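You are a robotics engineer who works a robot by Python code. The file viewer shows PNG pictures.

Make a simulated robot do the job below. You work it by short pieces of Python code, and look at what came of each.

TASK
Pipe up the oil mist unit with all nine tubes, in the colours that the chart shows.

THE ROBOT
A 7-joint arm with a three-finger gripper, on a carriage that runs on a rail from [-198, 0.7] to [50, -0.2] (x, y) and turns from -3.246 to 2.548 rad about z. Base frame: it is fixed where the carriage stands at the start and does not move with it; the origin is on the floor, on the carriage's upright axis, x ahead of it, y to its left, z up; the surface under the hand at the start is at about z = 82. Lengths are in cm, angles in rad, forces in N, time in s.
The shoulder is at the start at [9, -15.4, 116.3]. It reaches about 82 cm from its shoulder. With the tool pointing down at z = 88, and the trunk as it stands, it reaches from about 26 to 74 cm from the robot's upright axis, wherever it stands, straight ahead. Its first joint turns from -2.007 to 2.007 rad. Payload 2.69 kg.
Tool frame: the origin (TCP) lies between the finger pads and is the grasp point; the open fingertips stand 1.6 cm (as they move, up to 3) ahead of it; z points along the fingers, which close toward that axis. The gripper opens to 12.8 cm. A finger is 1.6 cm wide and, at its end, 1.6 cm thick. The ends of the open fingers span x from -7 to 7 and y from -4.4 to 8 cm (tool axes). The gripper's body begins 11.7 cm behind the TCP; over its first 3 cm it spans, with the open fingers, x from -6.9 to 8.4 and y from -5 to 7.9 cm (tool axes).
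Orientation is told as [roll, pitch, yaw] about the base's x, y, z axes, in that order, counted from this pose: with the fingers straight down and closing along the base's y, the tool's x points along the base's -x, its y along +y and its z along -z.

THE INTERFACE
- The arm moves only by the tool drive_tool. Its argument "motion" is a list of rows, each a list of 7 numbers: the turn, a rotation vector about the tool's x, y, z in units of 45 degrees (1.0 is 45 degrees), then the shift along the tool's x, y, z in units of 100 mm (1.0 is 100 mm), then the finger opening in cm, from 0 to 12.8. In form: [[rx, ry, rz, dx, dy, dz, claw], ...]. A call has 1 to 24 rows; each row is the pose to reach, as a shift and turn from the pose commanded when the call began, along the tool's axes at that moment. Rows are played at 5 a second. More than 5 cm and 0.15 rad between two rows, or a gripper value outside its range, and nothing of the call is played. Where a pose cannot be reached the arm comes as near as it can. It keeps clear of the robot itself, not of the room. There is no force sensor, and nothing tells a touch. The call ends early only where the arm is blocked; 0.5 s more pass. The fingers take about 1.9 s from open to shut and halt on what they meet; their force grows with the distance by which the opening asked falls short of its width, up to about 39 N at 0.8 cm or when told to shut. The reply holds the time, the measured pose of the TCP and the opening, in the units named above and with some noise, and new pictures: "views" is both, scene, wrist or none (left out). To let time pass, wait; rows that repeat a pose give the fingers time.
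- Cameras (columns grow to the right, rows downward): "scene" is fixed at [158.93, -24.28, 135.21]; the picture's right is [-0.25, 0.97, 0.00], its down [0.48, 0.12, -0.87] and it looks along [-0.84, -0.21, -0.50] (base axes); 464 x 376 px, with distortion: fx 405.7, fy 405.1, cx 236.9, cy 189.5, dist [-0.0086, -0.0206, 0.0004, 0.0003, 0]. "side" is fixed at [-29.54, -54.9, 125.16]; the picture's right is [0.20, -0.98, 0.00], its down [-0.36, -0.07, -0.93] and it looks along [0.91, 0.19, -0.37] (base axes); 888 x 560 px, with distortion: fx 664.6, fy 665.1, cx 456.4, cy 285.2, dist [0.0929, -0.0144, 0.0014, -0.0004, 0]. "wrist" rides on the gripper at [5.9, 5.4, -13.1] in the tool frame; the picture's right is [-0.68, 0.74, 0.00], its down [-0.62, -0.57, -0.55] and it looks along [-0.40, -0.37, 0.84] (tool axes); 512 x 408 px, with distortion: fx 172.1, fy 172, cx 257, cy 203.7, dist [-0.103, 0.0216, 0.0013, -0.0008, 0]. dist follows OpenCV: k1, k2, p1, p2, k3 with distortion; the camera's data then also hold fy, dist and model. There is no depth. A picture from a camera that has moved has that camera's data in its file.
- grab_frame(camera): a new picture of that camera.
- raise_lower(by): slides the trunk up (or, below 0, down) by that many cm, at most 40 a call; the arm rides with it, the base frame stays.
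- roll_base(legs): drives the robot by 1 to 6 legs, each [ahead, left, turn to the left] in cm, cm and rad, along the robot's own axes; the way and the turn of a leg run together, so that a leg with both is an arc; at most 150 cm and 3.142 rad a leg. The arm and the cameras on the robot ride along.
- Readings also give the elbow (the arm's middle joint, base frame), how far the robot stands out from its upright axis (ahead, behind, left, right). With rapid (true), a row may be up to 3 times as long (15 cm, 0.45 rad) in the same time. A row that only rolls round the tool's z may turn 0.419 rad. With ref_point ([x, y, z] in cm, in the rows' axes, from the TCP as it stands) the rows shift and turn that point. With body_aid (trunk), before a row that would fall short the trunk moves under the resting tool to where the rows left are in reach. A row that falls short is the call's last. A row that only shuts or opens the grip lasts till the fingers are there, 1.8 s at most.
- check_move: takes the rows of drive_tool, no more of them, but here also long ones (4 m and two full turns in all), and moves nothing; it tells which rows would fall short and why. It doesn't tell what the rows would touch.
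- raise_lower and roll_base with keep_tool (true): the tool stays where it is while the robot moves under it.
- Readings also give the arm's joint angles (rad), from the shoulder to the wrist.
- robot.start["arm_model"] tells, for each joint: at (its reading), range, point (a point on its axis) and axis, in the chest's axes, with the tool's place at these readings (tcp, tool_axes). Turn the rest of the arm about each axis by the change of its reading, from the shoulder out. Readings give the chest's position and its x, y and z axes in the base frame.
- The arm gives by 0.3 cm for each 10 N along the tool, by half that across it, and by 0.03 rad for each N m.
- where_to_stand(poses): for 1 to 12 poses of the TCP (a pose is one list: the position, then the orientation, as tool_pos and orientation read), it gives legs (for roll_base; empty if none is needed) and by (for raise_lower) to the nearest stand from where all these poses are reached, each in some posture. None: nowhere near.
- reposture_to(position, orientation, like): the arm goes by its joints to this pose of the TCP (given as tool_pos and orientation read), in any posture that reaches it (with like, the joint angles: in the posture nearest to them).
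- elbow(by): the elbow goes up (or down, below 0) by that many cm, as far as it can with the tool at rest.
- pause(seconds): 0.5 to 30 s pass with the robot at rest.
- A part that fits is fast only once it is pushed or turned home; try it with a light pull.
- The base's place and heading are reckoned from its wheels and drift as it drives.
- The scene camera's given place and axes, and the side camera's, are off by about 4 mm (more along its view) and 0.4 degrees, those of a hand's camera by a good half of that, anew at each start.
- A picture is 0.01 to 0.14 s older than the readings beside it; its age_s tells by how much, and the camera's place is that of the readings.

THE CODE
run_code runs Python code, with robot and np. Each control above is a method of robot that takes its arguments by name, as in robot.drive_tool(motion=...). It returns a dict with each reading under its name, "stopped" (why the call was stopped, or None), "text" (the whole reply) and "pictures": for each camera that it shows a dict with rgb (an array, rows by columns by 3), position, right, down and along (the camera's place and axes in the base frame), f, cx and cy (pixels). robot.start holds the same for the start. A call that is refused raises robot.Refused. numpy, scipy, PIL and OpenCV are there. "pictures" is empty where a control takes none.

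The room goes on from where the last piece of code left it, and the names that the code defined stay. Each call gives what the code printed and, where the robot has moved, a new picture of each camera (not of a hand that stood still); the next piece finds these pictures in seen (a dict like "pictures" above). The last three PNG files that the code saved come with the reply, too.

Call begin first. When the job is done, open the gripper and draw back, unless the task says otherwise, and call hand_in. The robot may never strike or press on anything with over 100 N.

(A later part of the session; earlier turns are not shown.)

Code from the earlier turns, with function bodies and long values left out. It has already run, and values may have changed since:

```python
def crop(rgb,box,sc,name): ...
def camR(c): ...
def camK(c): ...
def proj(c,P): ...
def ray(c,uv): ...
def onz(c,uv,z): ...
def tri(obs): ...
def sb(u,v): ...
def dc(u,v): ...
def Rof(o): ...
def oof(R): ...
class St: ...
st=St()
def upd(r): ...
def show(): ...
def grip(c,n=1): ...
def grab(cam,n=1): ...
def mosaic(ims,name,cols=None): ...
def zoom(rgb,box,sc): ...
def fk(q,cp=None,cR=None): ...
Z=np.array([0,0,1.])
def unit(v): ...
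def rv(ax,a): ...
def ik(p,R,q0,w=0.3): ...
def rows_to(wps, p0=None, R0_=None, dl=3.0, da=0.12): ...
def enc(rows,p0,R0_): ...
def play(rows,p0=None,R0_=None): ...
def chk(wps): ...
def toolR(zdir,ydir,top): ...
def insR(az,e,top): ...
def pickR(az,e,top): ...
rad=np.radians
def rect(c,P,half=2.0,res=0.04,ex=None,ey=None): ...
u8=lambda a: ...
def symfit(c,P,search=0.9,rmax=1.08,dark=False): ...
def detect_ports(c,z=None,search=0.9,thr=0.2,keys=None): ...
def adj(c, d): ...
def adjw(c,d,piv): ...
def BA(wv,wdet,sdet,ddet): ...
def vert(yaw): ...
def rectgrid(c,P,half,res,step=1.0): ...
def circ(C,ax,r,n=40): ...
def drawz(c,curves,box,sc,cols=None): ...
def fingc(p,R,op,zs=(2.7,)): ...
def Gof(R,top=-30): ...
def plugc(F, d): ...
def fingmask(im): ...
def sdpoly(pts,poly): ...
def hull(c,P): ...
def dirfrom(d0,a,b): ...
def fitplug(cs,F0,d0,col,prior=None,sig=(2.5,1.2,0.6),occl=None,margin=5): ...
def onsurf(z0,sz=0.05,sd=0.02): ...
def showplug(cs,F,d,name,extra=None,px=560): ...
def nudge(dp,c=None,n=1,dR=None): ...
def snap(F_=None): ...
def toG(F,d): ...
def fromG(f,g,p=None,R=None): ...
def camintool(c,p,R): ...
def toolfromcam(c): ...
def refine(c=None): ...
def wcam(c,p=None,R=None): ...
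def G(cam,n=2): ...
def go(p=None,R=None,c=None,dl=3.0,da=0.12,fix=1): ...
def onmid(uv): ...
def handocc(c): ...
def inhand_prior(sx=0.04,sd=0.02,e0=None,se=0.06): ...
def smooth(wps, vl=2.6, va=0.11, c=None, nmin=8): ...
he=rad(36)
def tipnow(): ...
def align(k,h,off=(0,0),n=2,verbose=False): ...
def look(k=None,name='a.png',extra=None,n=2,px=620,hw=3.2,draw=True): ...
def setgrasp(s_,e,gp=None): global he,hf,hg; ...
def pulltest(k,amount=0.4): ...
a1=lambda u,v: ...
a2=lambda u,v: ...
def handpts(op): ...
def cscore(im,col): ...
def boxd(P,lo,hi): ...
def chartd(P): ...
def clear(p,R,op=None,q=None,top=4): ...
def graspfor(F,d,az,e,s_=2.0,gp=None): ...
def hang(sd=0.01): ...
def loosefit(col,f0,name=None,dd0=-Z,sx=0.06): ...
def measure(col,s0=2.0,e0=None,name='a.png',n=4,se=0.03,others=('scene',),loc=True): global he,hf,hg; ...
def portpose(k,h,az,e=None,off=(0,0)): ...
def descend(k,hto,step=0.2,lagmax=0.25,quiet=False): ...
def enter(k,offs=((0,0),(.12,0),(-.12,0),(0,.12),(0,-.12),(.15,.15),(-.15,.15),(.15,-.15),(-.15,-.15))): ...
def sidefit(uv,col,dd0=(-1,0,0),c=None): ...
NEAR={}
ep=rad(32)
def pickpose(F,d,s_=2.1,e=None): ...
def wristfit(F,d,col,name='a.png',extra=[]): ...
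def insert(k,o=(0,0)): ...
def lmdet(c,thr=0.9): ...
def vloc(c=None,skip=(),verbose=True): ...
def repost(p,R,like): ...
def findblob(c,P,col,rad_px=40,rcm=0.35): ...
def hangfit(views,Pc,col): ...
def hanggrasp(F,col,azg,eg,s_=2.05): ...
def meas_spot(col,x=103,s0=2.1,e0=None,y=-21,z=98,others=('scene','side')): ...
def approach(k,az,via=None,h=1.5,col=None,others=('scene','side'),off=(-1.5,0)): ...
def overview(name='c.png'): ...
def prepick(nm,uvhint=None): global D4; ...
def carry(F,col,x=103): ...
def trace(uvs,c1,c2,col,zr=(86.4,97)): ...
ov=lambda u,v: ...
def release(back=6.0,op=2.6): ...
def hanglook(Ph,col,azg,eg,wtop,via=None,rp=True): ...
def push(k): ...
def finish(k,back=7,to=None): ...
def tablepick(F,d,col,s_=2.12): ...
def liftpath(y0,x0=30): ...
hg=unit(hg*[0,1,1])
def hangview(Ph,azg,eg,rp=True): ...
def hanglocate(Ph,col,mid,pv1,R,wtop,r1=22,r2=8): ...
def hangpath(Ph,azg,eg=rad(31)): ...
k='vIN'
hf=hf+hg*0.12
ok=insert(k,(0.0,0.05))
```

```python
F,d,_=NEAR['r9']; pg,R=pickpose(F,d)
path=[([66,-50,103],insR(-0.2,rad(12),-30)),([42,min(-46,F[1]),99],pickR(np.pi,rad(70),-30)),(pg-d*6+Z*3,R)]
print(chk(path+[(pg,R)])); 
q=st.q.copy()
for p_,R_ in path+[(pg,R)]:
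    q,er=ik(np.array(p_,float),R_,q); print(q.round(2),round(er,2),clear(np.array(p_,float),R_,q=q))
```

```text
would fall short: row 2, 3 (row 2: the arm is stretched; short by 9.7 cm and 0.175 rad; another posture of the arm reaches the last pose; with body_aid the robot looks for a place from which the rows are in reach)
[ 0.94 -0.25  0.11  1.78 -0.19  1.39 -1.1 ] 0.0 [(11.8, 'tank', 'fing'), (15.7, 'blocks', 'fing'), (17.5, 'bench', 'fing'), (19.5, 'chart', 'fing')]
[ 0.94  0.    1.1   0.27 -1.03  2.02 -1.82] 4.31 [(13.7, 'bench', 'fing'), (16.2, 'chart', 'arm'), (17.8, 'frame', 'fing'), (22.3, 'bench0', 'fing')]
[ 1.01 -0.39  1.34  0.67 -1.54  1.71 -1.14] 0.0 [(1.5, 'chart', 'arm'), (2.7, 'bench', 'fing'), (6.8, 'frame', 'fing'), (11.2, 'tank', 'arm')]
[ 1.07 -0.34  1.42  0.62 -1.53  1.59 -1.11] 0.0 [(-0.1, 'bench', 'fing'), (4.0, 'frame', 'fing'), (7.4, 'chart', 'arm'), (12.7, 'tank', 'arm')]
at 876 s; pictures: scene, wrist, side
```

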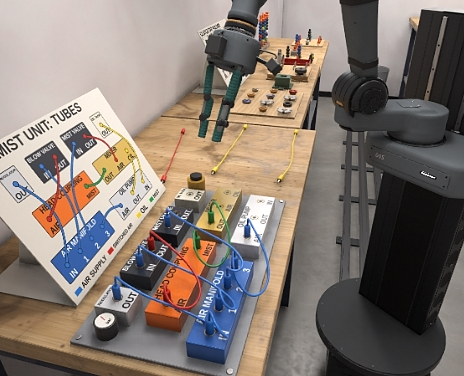

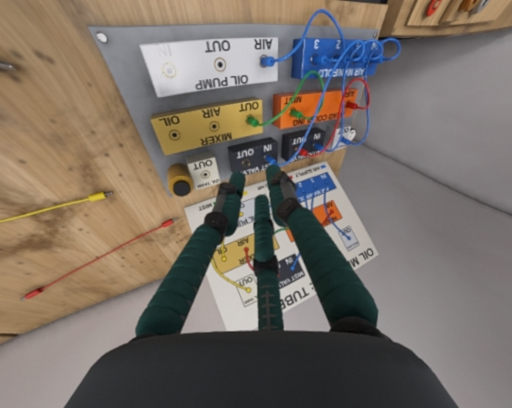

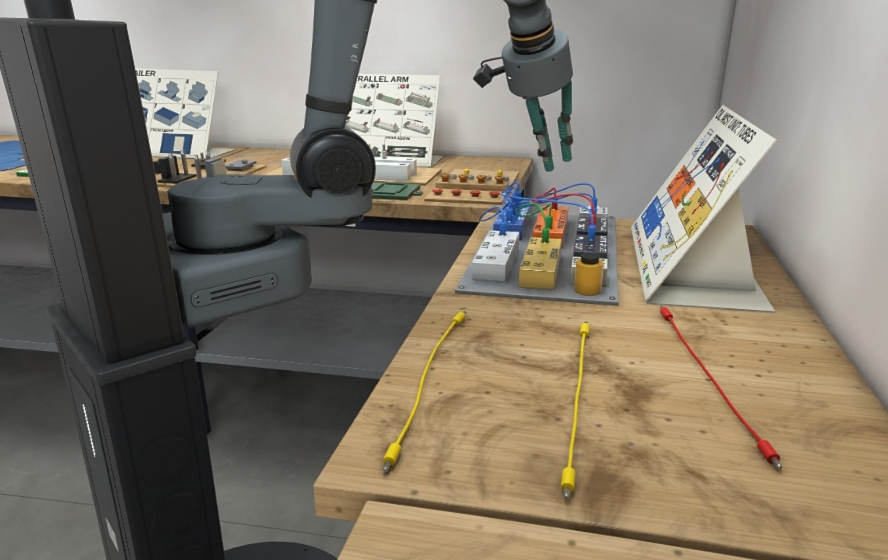

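```python
pathin=[([66,-50,103],insR(-0.2,rad(12),-30)),([42,-52,97],pickR(np.pi,rad(70),-30)),([37,-62,91],pickR(np.pi+0.1,rad(38),-30)),(pg-d*2.5+Z*3,R)]
pathout=[([38,-69,93],pickR(np.pi+0.1,rad(36),-30)),([42,-63,101],pickR(np.pi,rad(48),-30)),([52,-56,109],pickR(np.pi,rad(85),-30)),([60,-53,116],insR(0,rad(12),-30)),([66,-50,120],insR(-0.2,rad(28),-30)),([78,-31,119],insR(-0.1,rad(33),-30)),([86,-22,117],insR(0.0,rad(33),-30)),([86,-21,98],insR(-0.5,rad(33),-30))]
print(chk(pathin+[(pg,R)]+pathout))
q=st.q.copy()
for p_,R_ in pathin+[(pg,R)]+pathout:
    q,er=ik(np.array(p_,float),R_,q); print(np.round(p_),q.round(2),round(er,2),clear(np.array(p_,float),R_,q=q,top=3))
```

```text
every row is in reach
[ 66 -50 103] [ 0.94 -0.25  0.11  1.78 -0.19  1.39 -1.1 ] 0.0 [(11.8, 'tank', 'fing'), (15.7, 'blocks', 'fing'), (17.5, 'bench', 'fing')]
[ 42 -52  97] [ 1.09 -0.18  0.27  1.87 -0.74  1.22 -1.17] 0.0 [(11.7, 'bench', 'fing'), (15.8, 'frame', 'fing'), (21.1, 'bench0', 'fing')]
[ 37 -62  91] [ 1.02 -0.27  0.8   1.64 -1.44  1.31 -0.65] 0.0 [(5.9, 'bench', 'fing'), (10.0, 'frame', 'fing'), (11.1, 'chart', 'arm')]
[ 40. -74.  88.] [ 0.85 -0.1   1.28  0.81 -1.53  1.54 -1.06] 0.0 [(2.8, 'bench', 'fing'), (5.0, 'chart', 'arm'), (6.9, 'frame', 'fing')]
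[ 38. -74.  85.] [ 0.87 -0.08  1.37  0.74 -1.53  1.49 -1.03] 0.0 [(-0.1, 'bench', 'fing'), (4.0, 'frame', 'fing'), (7.4, 'chart', 'arm')]
[ 38 -69  93] [ 0.91 -0.13  0.99  1.15 -1.45  1.51 -1.  ] 0.0 [(8.0, 'bench', 'fing'), (8.0, 'chart', 'arm'), (12.1, 'frame', 'fing')]
[ 42 -63 101] [ 0.9  -0.14  0.68  1.24 -1.25  1.68 -1.22] 0.0 [(15.1, 'chart', 'arm'), (15.8, 'bench', 'fing'), (19.9, 'frame', 'fing')]
[ 52 -56 109] [ 1.02 -0.16  0.36  1.14 -0.76  2.01 -1.68] 0.0 [(19.7, 'chart', 'fing'), (20.3, 'bench', 'arm'), (25.1, 'frame', 'arm')]
[ 60 -53 116] [ 1.03 -0.18  0.34  0.89 -0.72  2.44 -1.86] 0.0 [(20.4, 'bench', 'arm'), (23.6, 'chart', 'fing'), (25.1, 'frame', 'arm')]
[ 66 -50 120] [ 0.93  0.01  0.11  1.16 -0.29  2.2  -1.54] 0.0 [(20.3, 'bench', 'arm'), (25.0, 'frame', 'arm'), (26.9, 'blocks', 'arm')]
[ 78 -31 119] [ 1.23 -1.21 -0.3   1.69 -0.13  1.52 -0.52] 0.0 [(20.6, 'bench', 'arm'), (25.4, 'frame', 'arm'), (29.3, 'blocks', 'fing')]
[ 86 -22 117] [ 0.98 -1.51 -0.3   1.78 -0.28  1.3   0.01] 0.0 [(20.3, 'bench', 'arm'), (25.0, 'frame', 'arm'), (27.4, 'blocks', 'arm')]
[ 86 -21  98] [ 1.6  -2.35  0.17  2.11 -0.86  0.55  1.55] 0.0 [(15.0, 'blocks', 'fing'), (15.2, 'bench', 'fing'), (17.2, 'pAIR', 'fing')]
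at 876 s; pictures: scene, wrist, side
```

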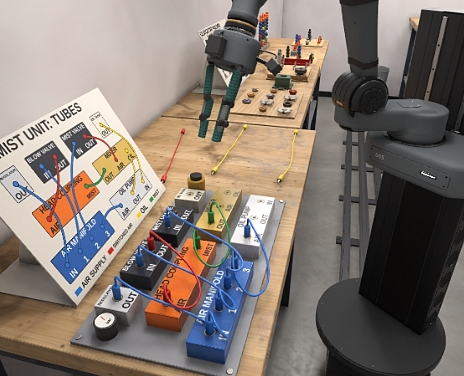

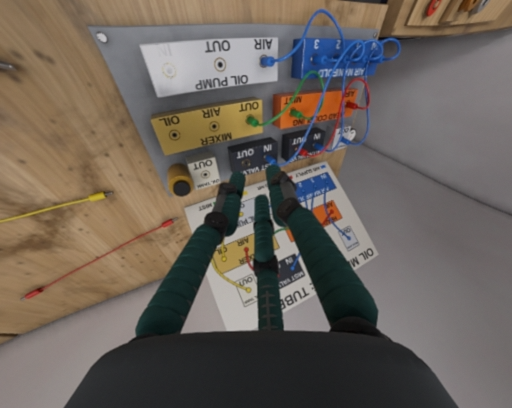

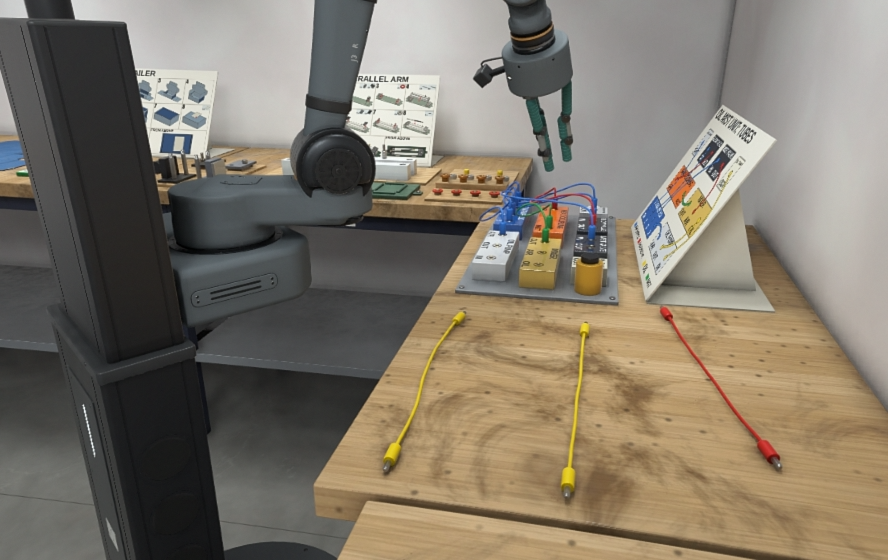

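```python
D4=G('side',3); F,d,_=NEAR['r9']; F,d,er=fitplug([D4],F,d,'r',onsurf(82.74,0.01,0.01)); print(F,d,er)
grip(2.4,1); smooth(pathin[:3]); F3,d3=wristfit(F,d,'r',name='b.png',extra=[D4])
smooth([(pg-d*3.5+Z*2.5,R)],vl=1.8); show(); F2,d2=wristfit(F,d,'r',extra=[D4]); print(clear(st.p,st.R,q=st.q))
```

```text
[ 34.    -74.674  82.75 ] [-0.981 -0.194  0.008] 0.060650119914905314
wrist [ 34.277 -74.531  82.72 ] [-0.981 -0.194 -0.   ] 0.0
t 887.5 p [ 41.159 -73.359  87.298] o [-0.668, 0.829, -0.654] open 2.38 q [ 0.789 -0.052  1.299  0.789 -1.532  1.553 -1.059] elbow [61.22, -47.96, 110.78] base [50.03, -0.06, -0.665] chest [49.85, -0.22, 106.22]
wrist [ 34.435 -74.881  82.72 ] [-0.975 -0.22   0.   ] 0.1
[(2.4, 'bench', 'fing'), (3.7, 'chart', 'arm'), (6.5, 'frame', 'fing'), (12.1, 'tank', 'arm')]
at 887 s; pictures: scene, wrist, side, b.png, a.png
```

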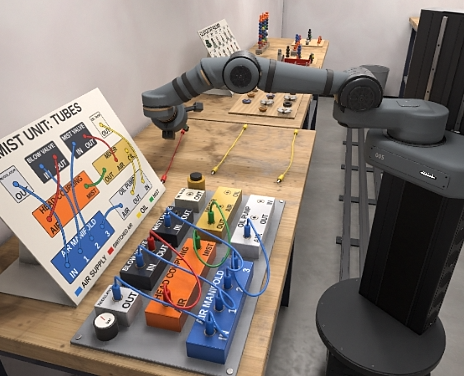

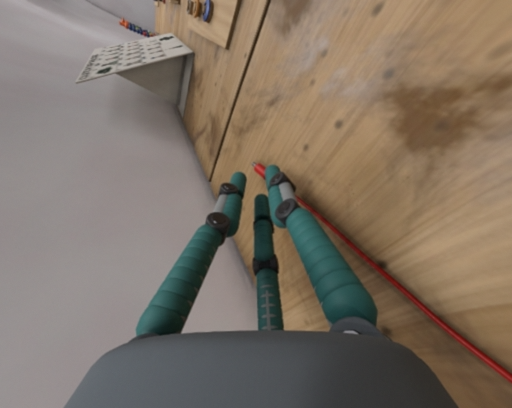

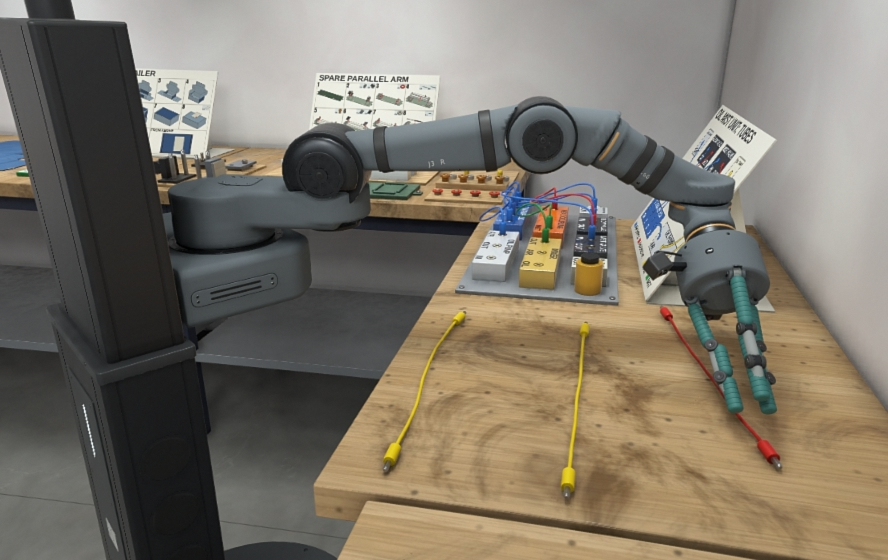

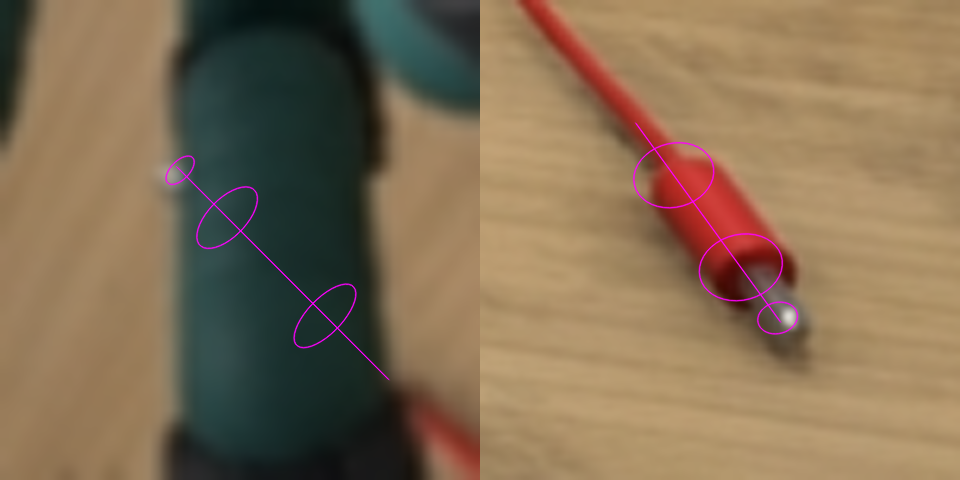

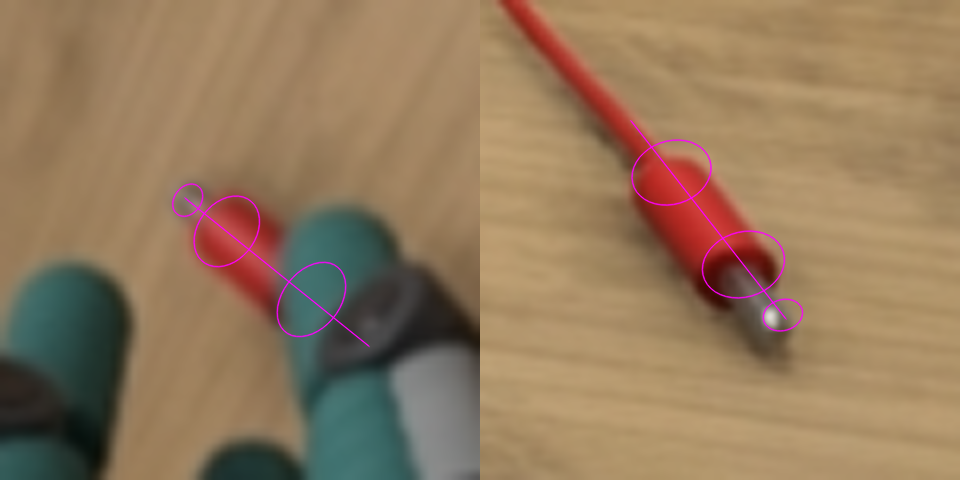

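```python
Fm=(F+F2)/2; dm=unit((d+d2)*[1,1,0]); pg,R=pickpose(Fm,dm,2.12)
smooth([(pg+Z*1.2-dm*1.0,R)],vl=1.5); 
sd=G('side',3); uv=proj(sd,[Fm-dm*2+Z])[0]; box=(uv[0]-45,uv[1]-45,uv[0]+45,uv[1]+45)
F2,d2=wristfit(Fm,dm,'r',extra=[D4])
mosaic([drawz(sd,[],box,9),drawz(sd,plugc(F2,d2)+fingc(st.p,st.R,st.open,(2.8,)),box,9)],'b.png')
```

```text
wrist [ 34.259 -74.947  82.72 ] [-0.977 -0.215  0.   ] 0.12
at 889 s; pictures: scene, wrist, side, a.png, b.png
```

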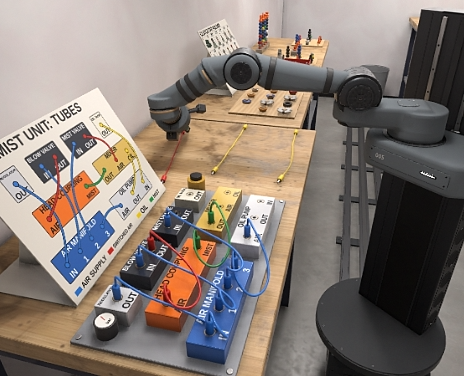

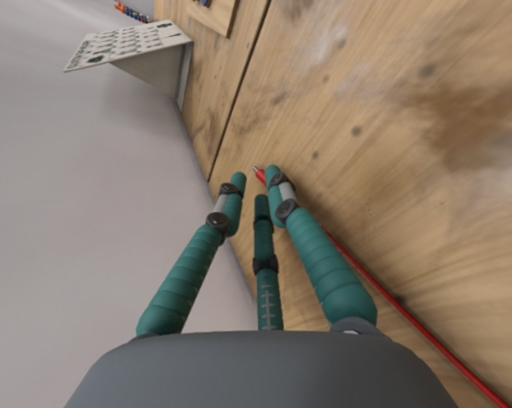

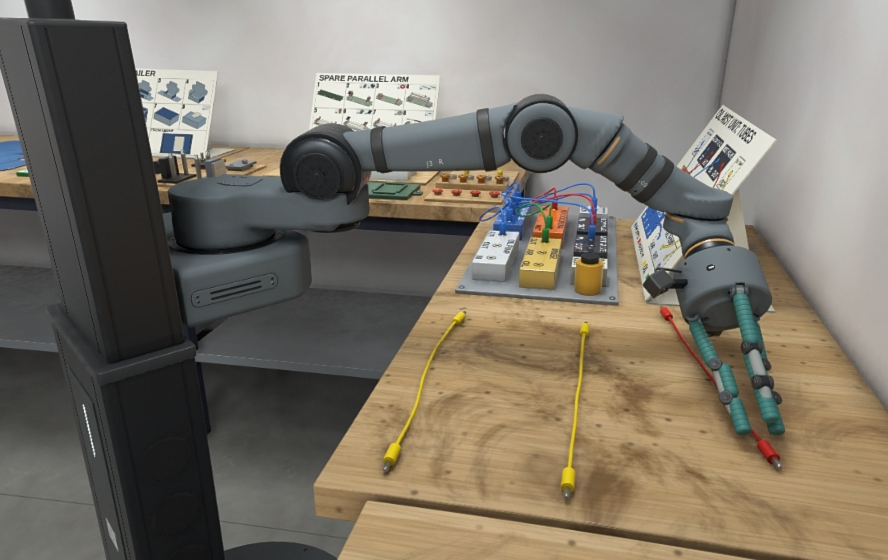

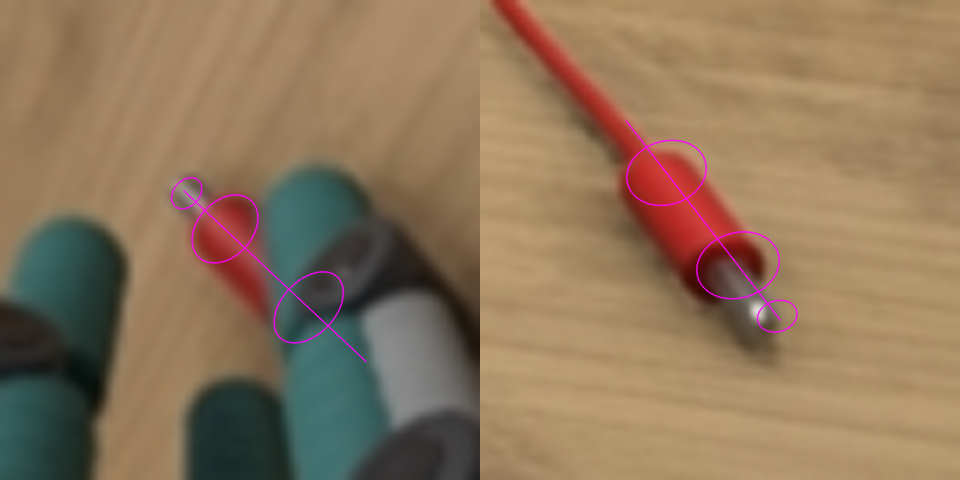

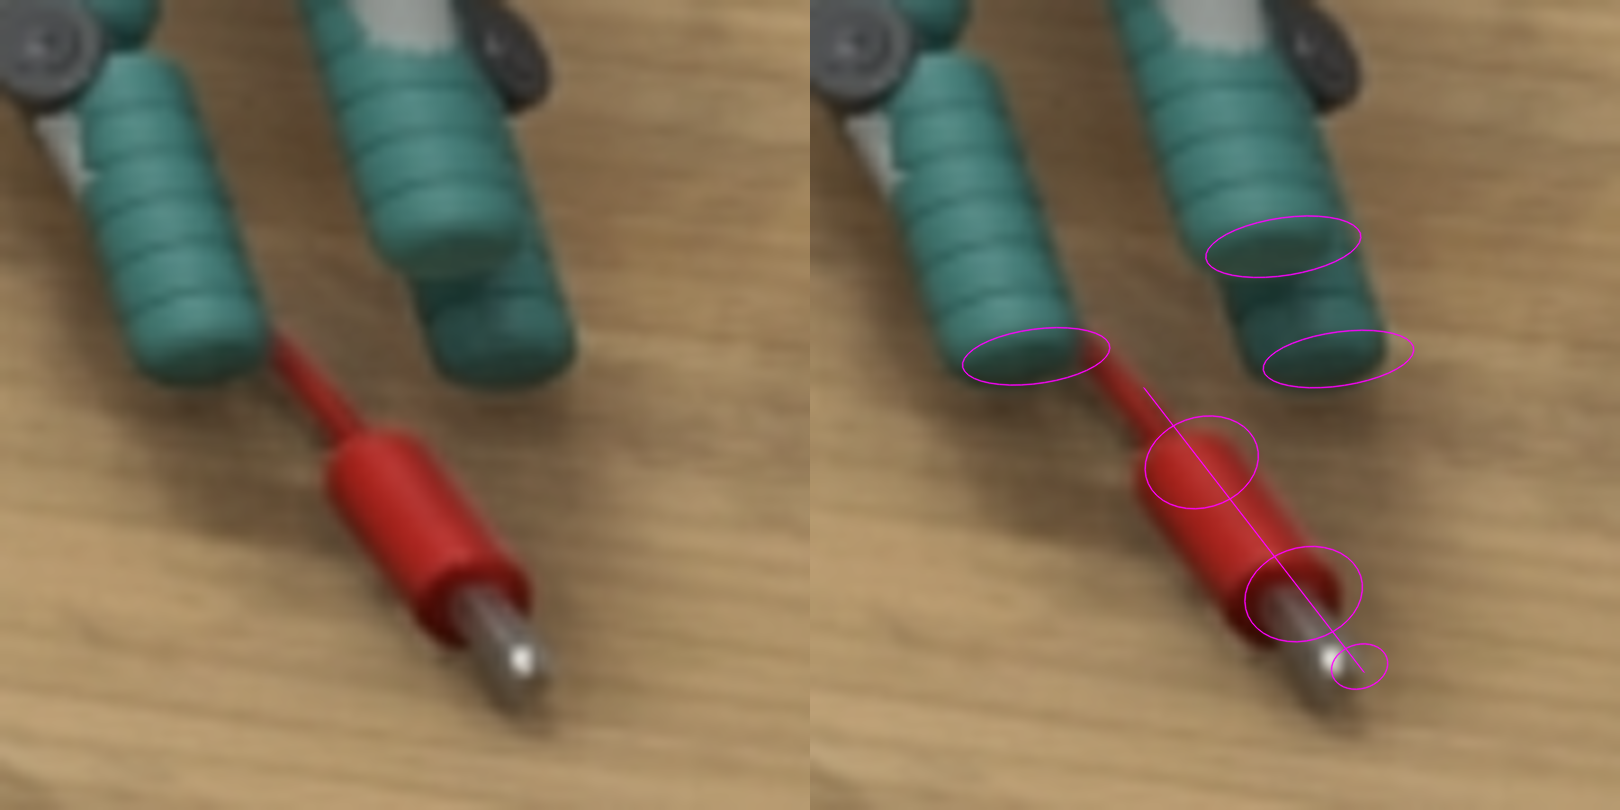

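```python
Fm=F2+dm*0.03; pg,R=pickpose(Fm,dm,2.12)
smooth([(pg+Z*0.9,R)],vl=1.5)
go(pg+Z*0.6,R,dl=0.5,fix=0); refine()
nudge((pg-Z*0.15-st.p),n=2); refine(); print('down',(st.p-pg).round(2))
grip(1.9,1); grip(1.3,2); grip(0,1); print('open',st.open)
if 1.5<st.open<1.9:
    nudge([0,0.5,3.5],n=5); refine(); setgrasp(2.12,ep)
    a=snap(); mosaic(a[2:],'a.png'); print(st.open)
```

```text
down [ 0.05 -0.03  0.17]
open 1.71
1.71
at 896 s; pictures: scene, wrist, side, a.png
```

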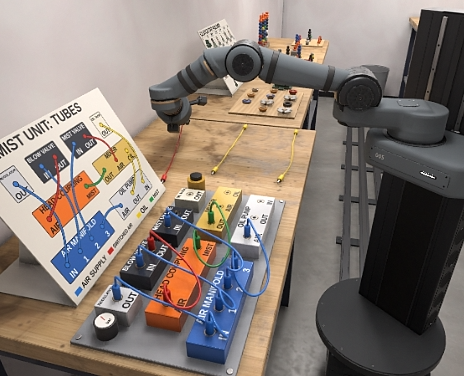

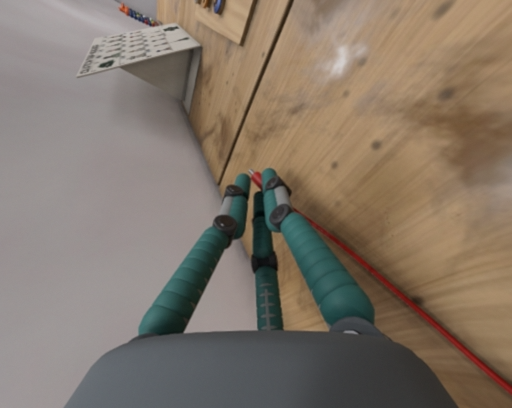

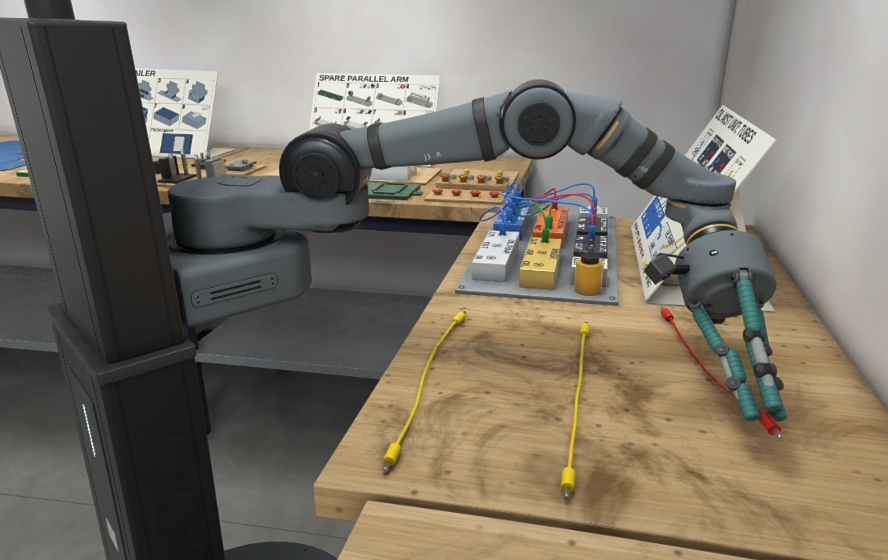

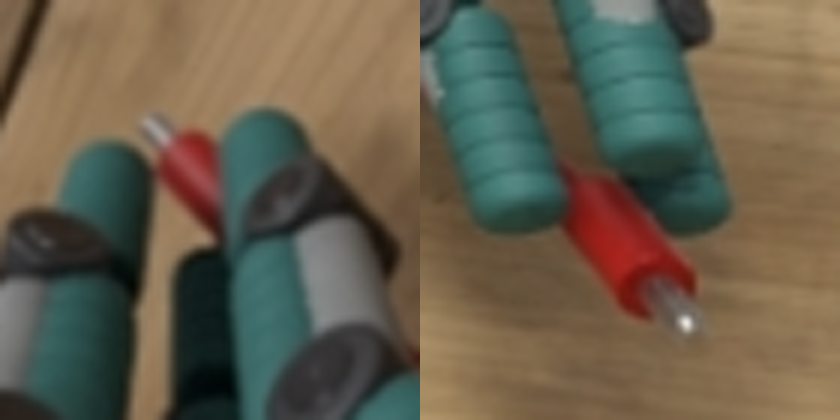

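```python
pathout=[([38,-69,93],pickR(np.pi+0.1,rad(36),-30)),([42,-63,101],pickR(np.pi,rad(48),-30)),([52,-58,109],pickR(np.pi,rad(85),-30)),([59,-54,116],insR(0,rad(12),-30)),([64,-47,120],insR(-0.2,rad(28),-30)),([78,-30,119],insR(-0.1,he,-30)),([88,-22,117],insR(-0.1,he,-30))]
t=chk(pathout+[([88,-22,98],insR(-0.5,he,-30)),([84,-25,98],insR(0,he,-30)),([83.5,-36,98],insR(0.05,he,-30)),portpose('xAIR',4,0.1),portpose('xAIR',-2.6,0.1)]); print(t)
if t.startswith('every'):
    if smooth(pathout[:5]) and smooth(pathout[5:]): meas_spot('r',88,y=-22); show()
```

```text
every row is in reach
 vloc ['xAIR', 'tOUT'] 1 [ 0.11 -0.05  0.03] [-0.3 -0.1  0.8] rms 0.6
f [0.041 0.214 4.486] e 33.6 lat 0.9 tip x 0.06 n -2.16 s 5.12 pinch s 1.89 z 2.91 3rd clear 0.24 err 0.21 open 1.71
t 914.6 p [ 88.108 -21.967  97.918] o [0.302, -0.477, -1.089] open 1.71 q [-0.911  1.471 -0.243  2.58   0.654  0.593 -1.021] elbow [68.8, 3.23, 135.38] base [50.03, -0.06, -0.665] chest [49.84, -0.2, 106.62]
at 915 s; pictures: scene, wrist, side, b.png
```

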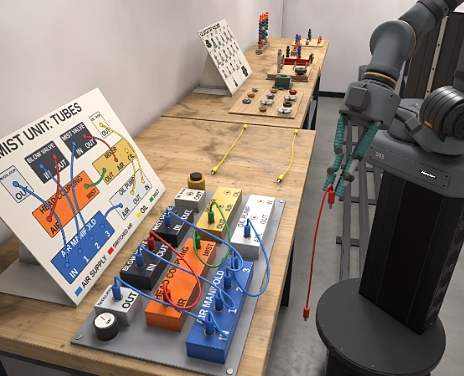

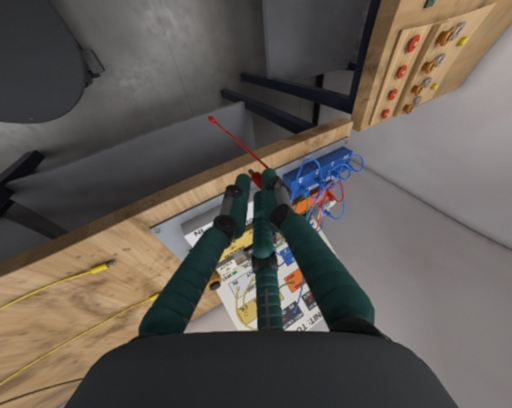

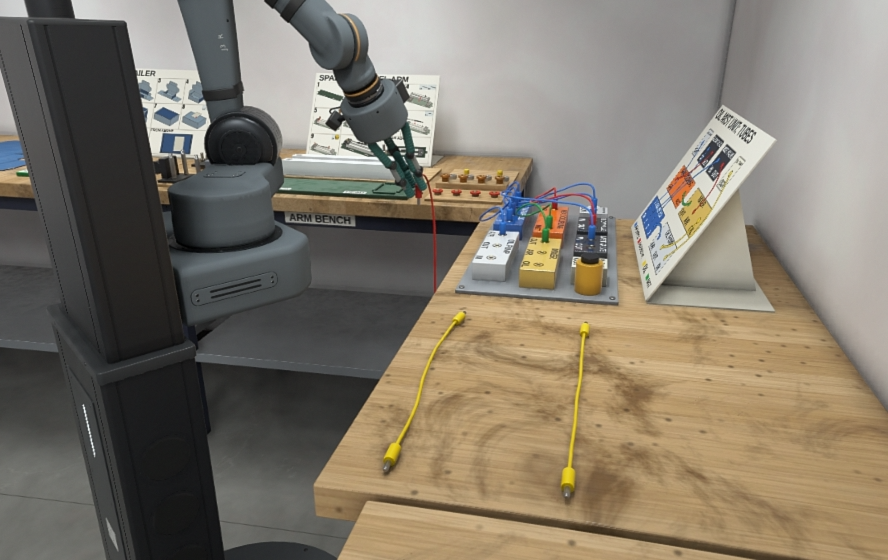

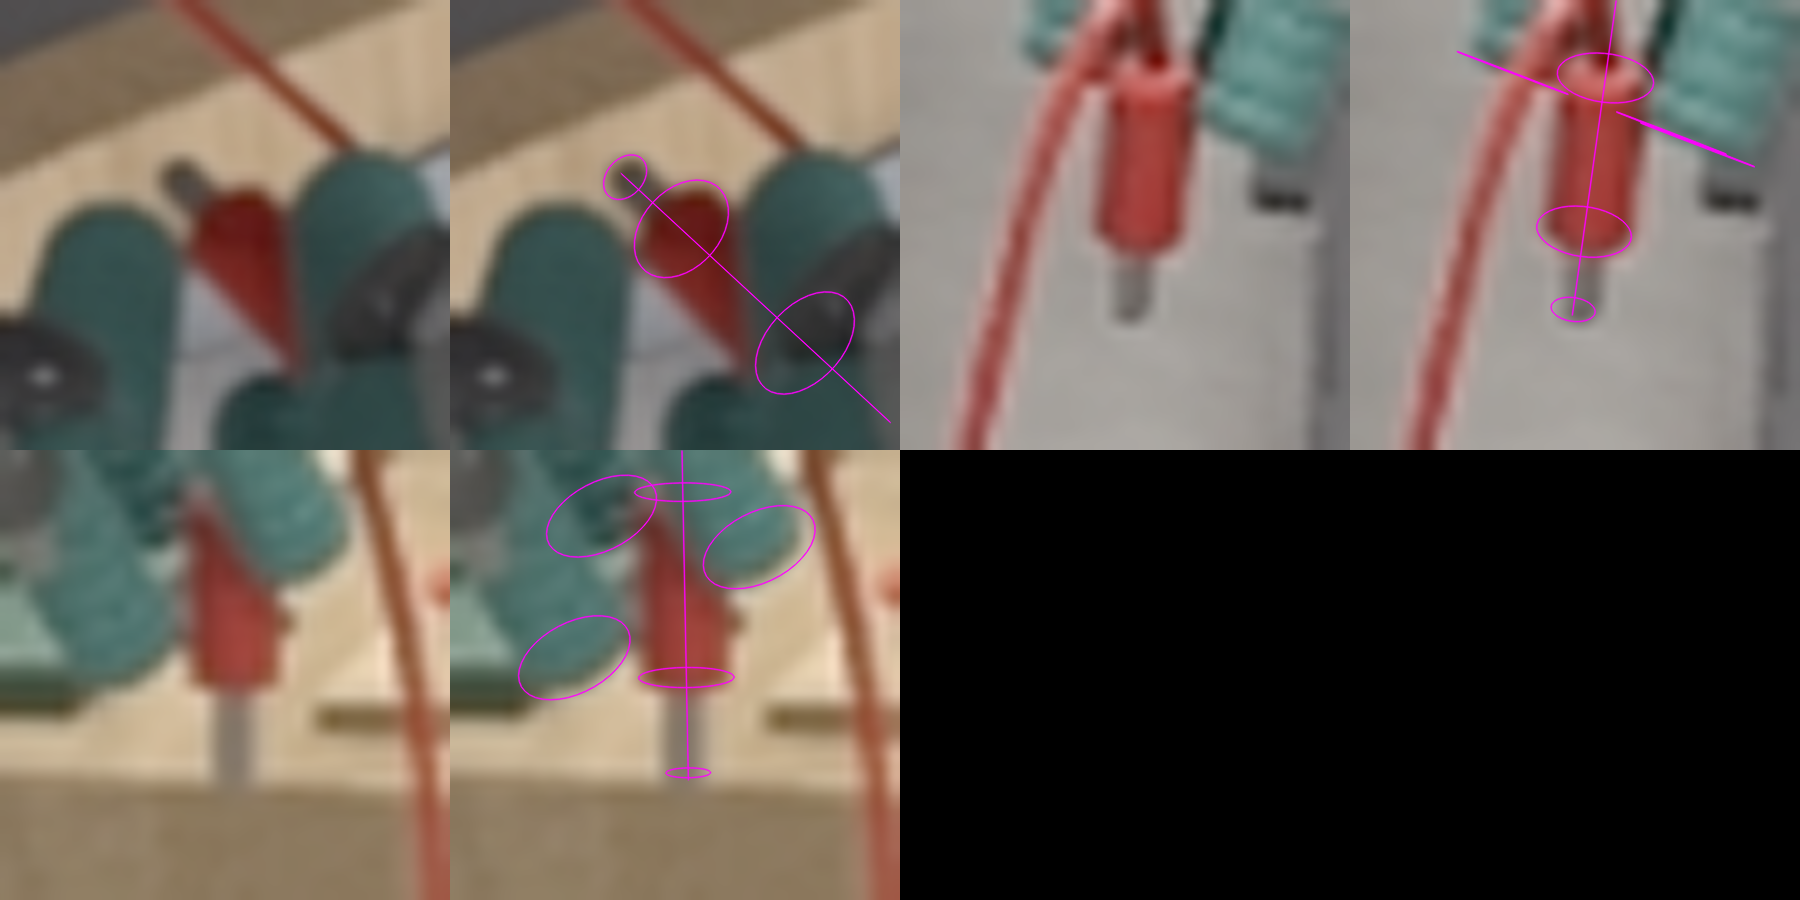

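```python
k='xAIR'; hf=hf+hg*0.03
via=[([85,-26,97],insR(-0.2,he,-30)),([83.5,-36,96.5],insR(0.0,he,-30)),([82.7,-44,96],insR(0.1,he,-30))]
t=chk(via+[portpose(k,3.5,0.1),portpose(k,-2.6,0.1)]); print(t)
if t.startswith('every'): approach(k,0.1,via=via,off=(0,0))
```

```text
every row is in reach
every row is in reach [(0.8, 'blocks', 'fing'), (5.0, 'bench', 'fing'), (5.4, 'tank', 'fing'), (5.8, 'xOUT', 'fing')]
t 919.7 p [ 82.501 -47.057  93.04 ] o [0.333, -0.501, -0.517] open 1.71 q [-0.401  1.37   0.651  1.564  0.274  1.34  -1.927] elbow [68.45, -28.1, 127.71] base [50.03, -0.06, -0.665] chest [49.77, -0.0, 106.86]
aligned [ 0.03 -0.05  0.51]
at 922 s; pictures: scene, wrist, side, a.png
```

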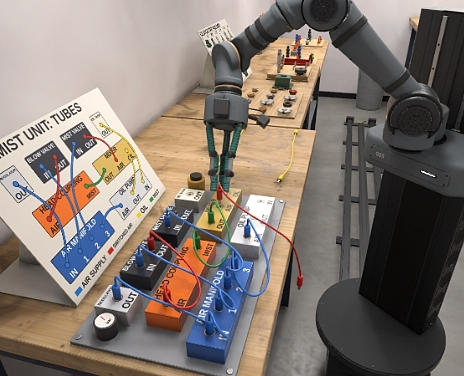

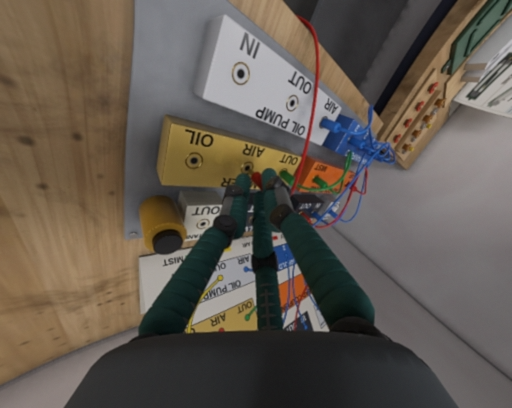

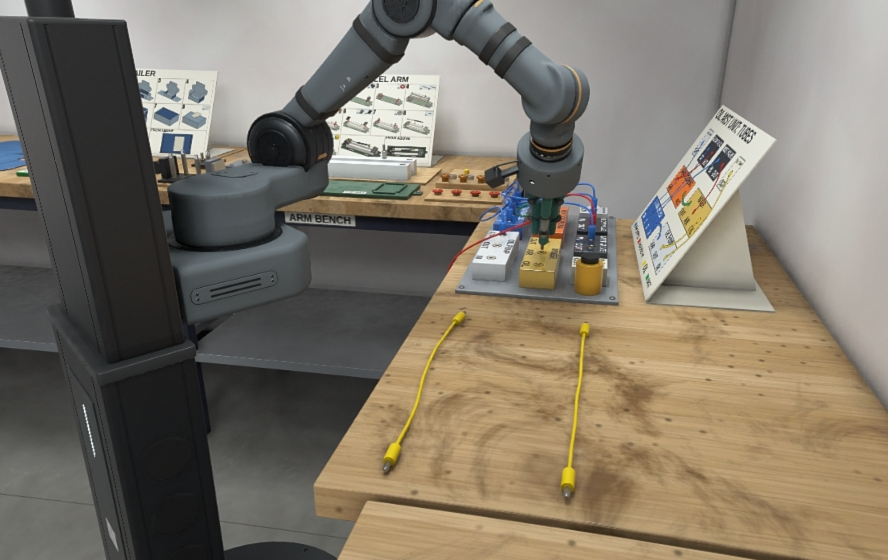

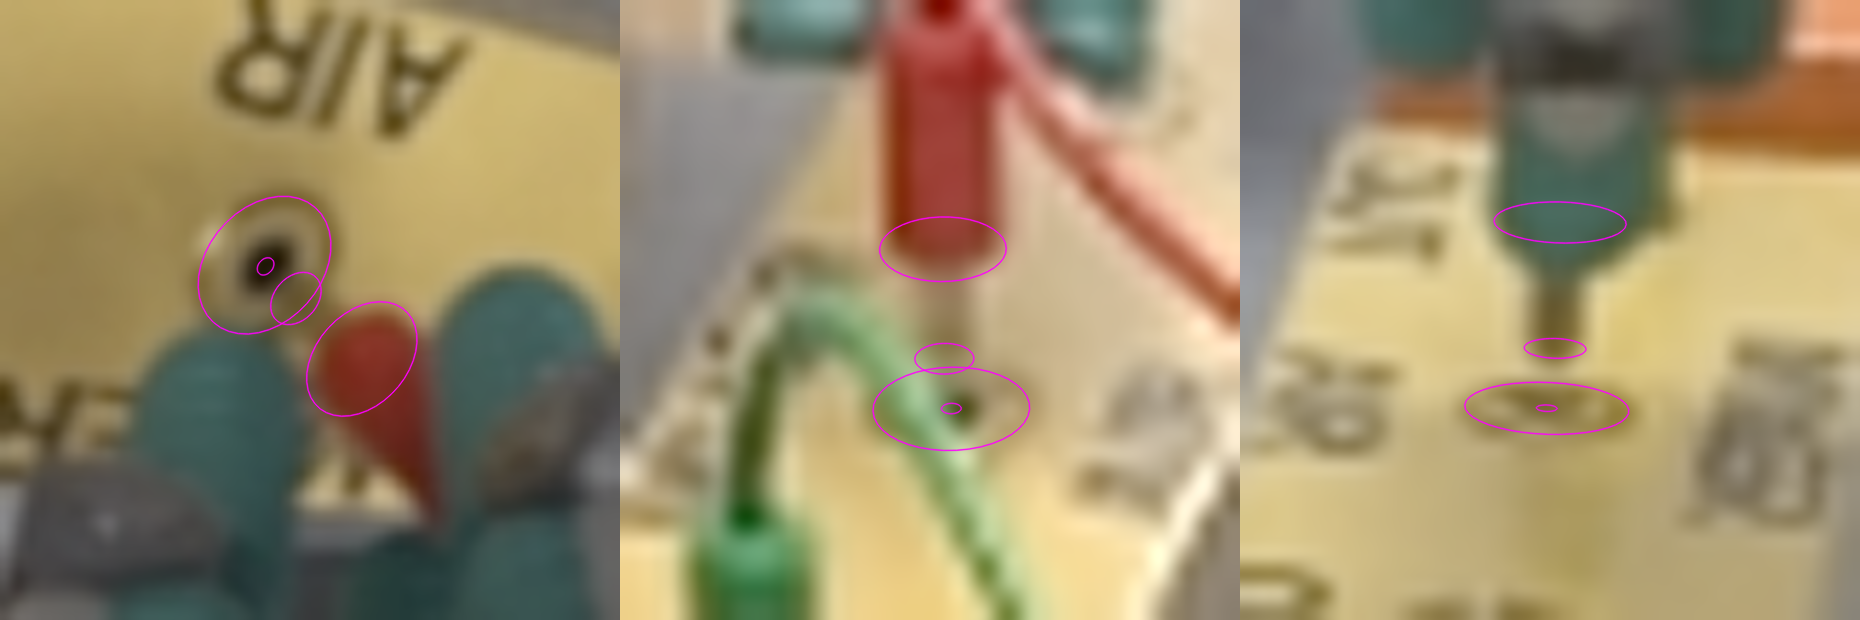

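```python
ok=insert(k,(0.0,0.03)); print(ok,st.depth,st.lag)
if ok and st.depth<-1.28: sc,wtop=finish(k,to=[80,-38,104]); show()
```

```text
aligned [0.   0.04 0.29]
tip/lag 0.07/-0.05 -0.07/-0.02 -0.22/0.01 -0.34/0.06 -0.45/0.13 -0.52/0.23 xy [0.06 0.  ] open 1.72
tip/lag -0.80/0.15 -0.83/0.32 -0.96/0.39 -1.06/0.49 -1.36/0.39 -1.44/0.51 -1.48/0.67 -1.49/0.86 -1.49/1.06 xy [0.14 0.03] open 1.7
True -1.4883340263373128 1.0616659736626874
pull: pushed -1.49 eased -1.49 pulled -1.50 (cmd -1.09)
t 940.4 p [ 79.945 -37.997 103.857] o [0.244, -0.391, -0.972] open 2.59 q [-0.62   1.576  0.08   1.895  0.152  1.244 -1.267] elbow [69.71, -10.33, 135.17] base [50.03, -0.06, -0.665] chest [49.68, -0.22, 106.73]
at 940 s; pictures: scene, wrist, side, a.png, b.png, c.png
```

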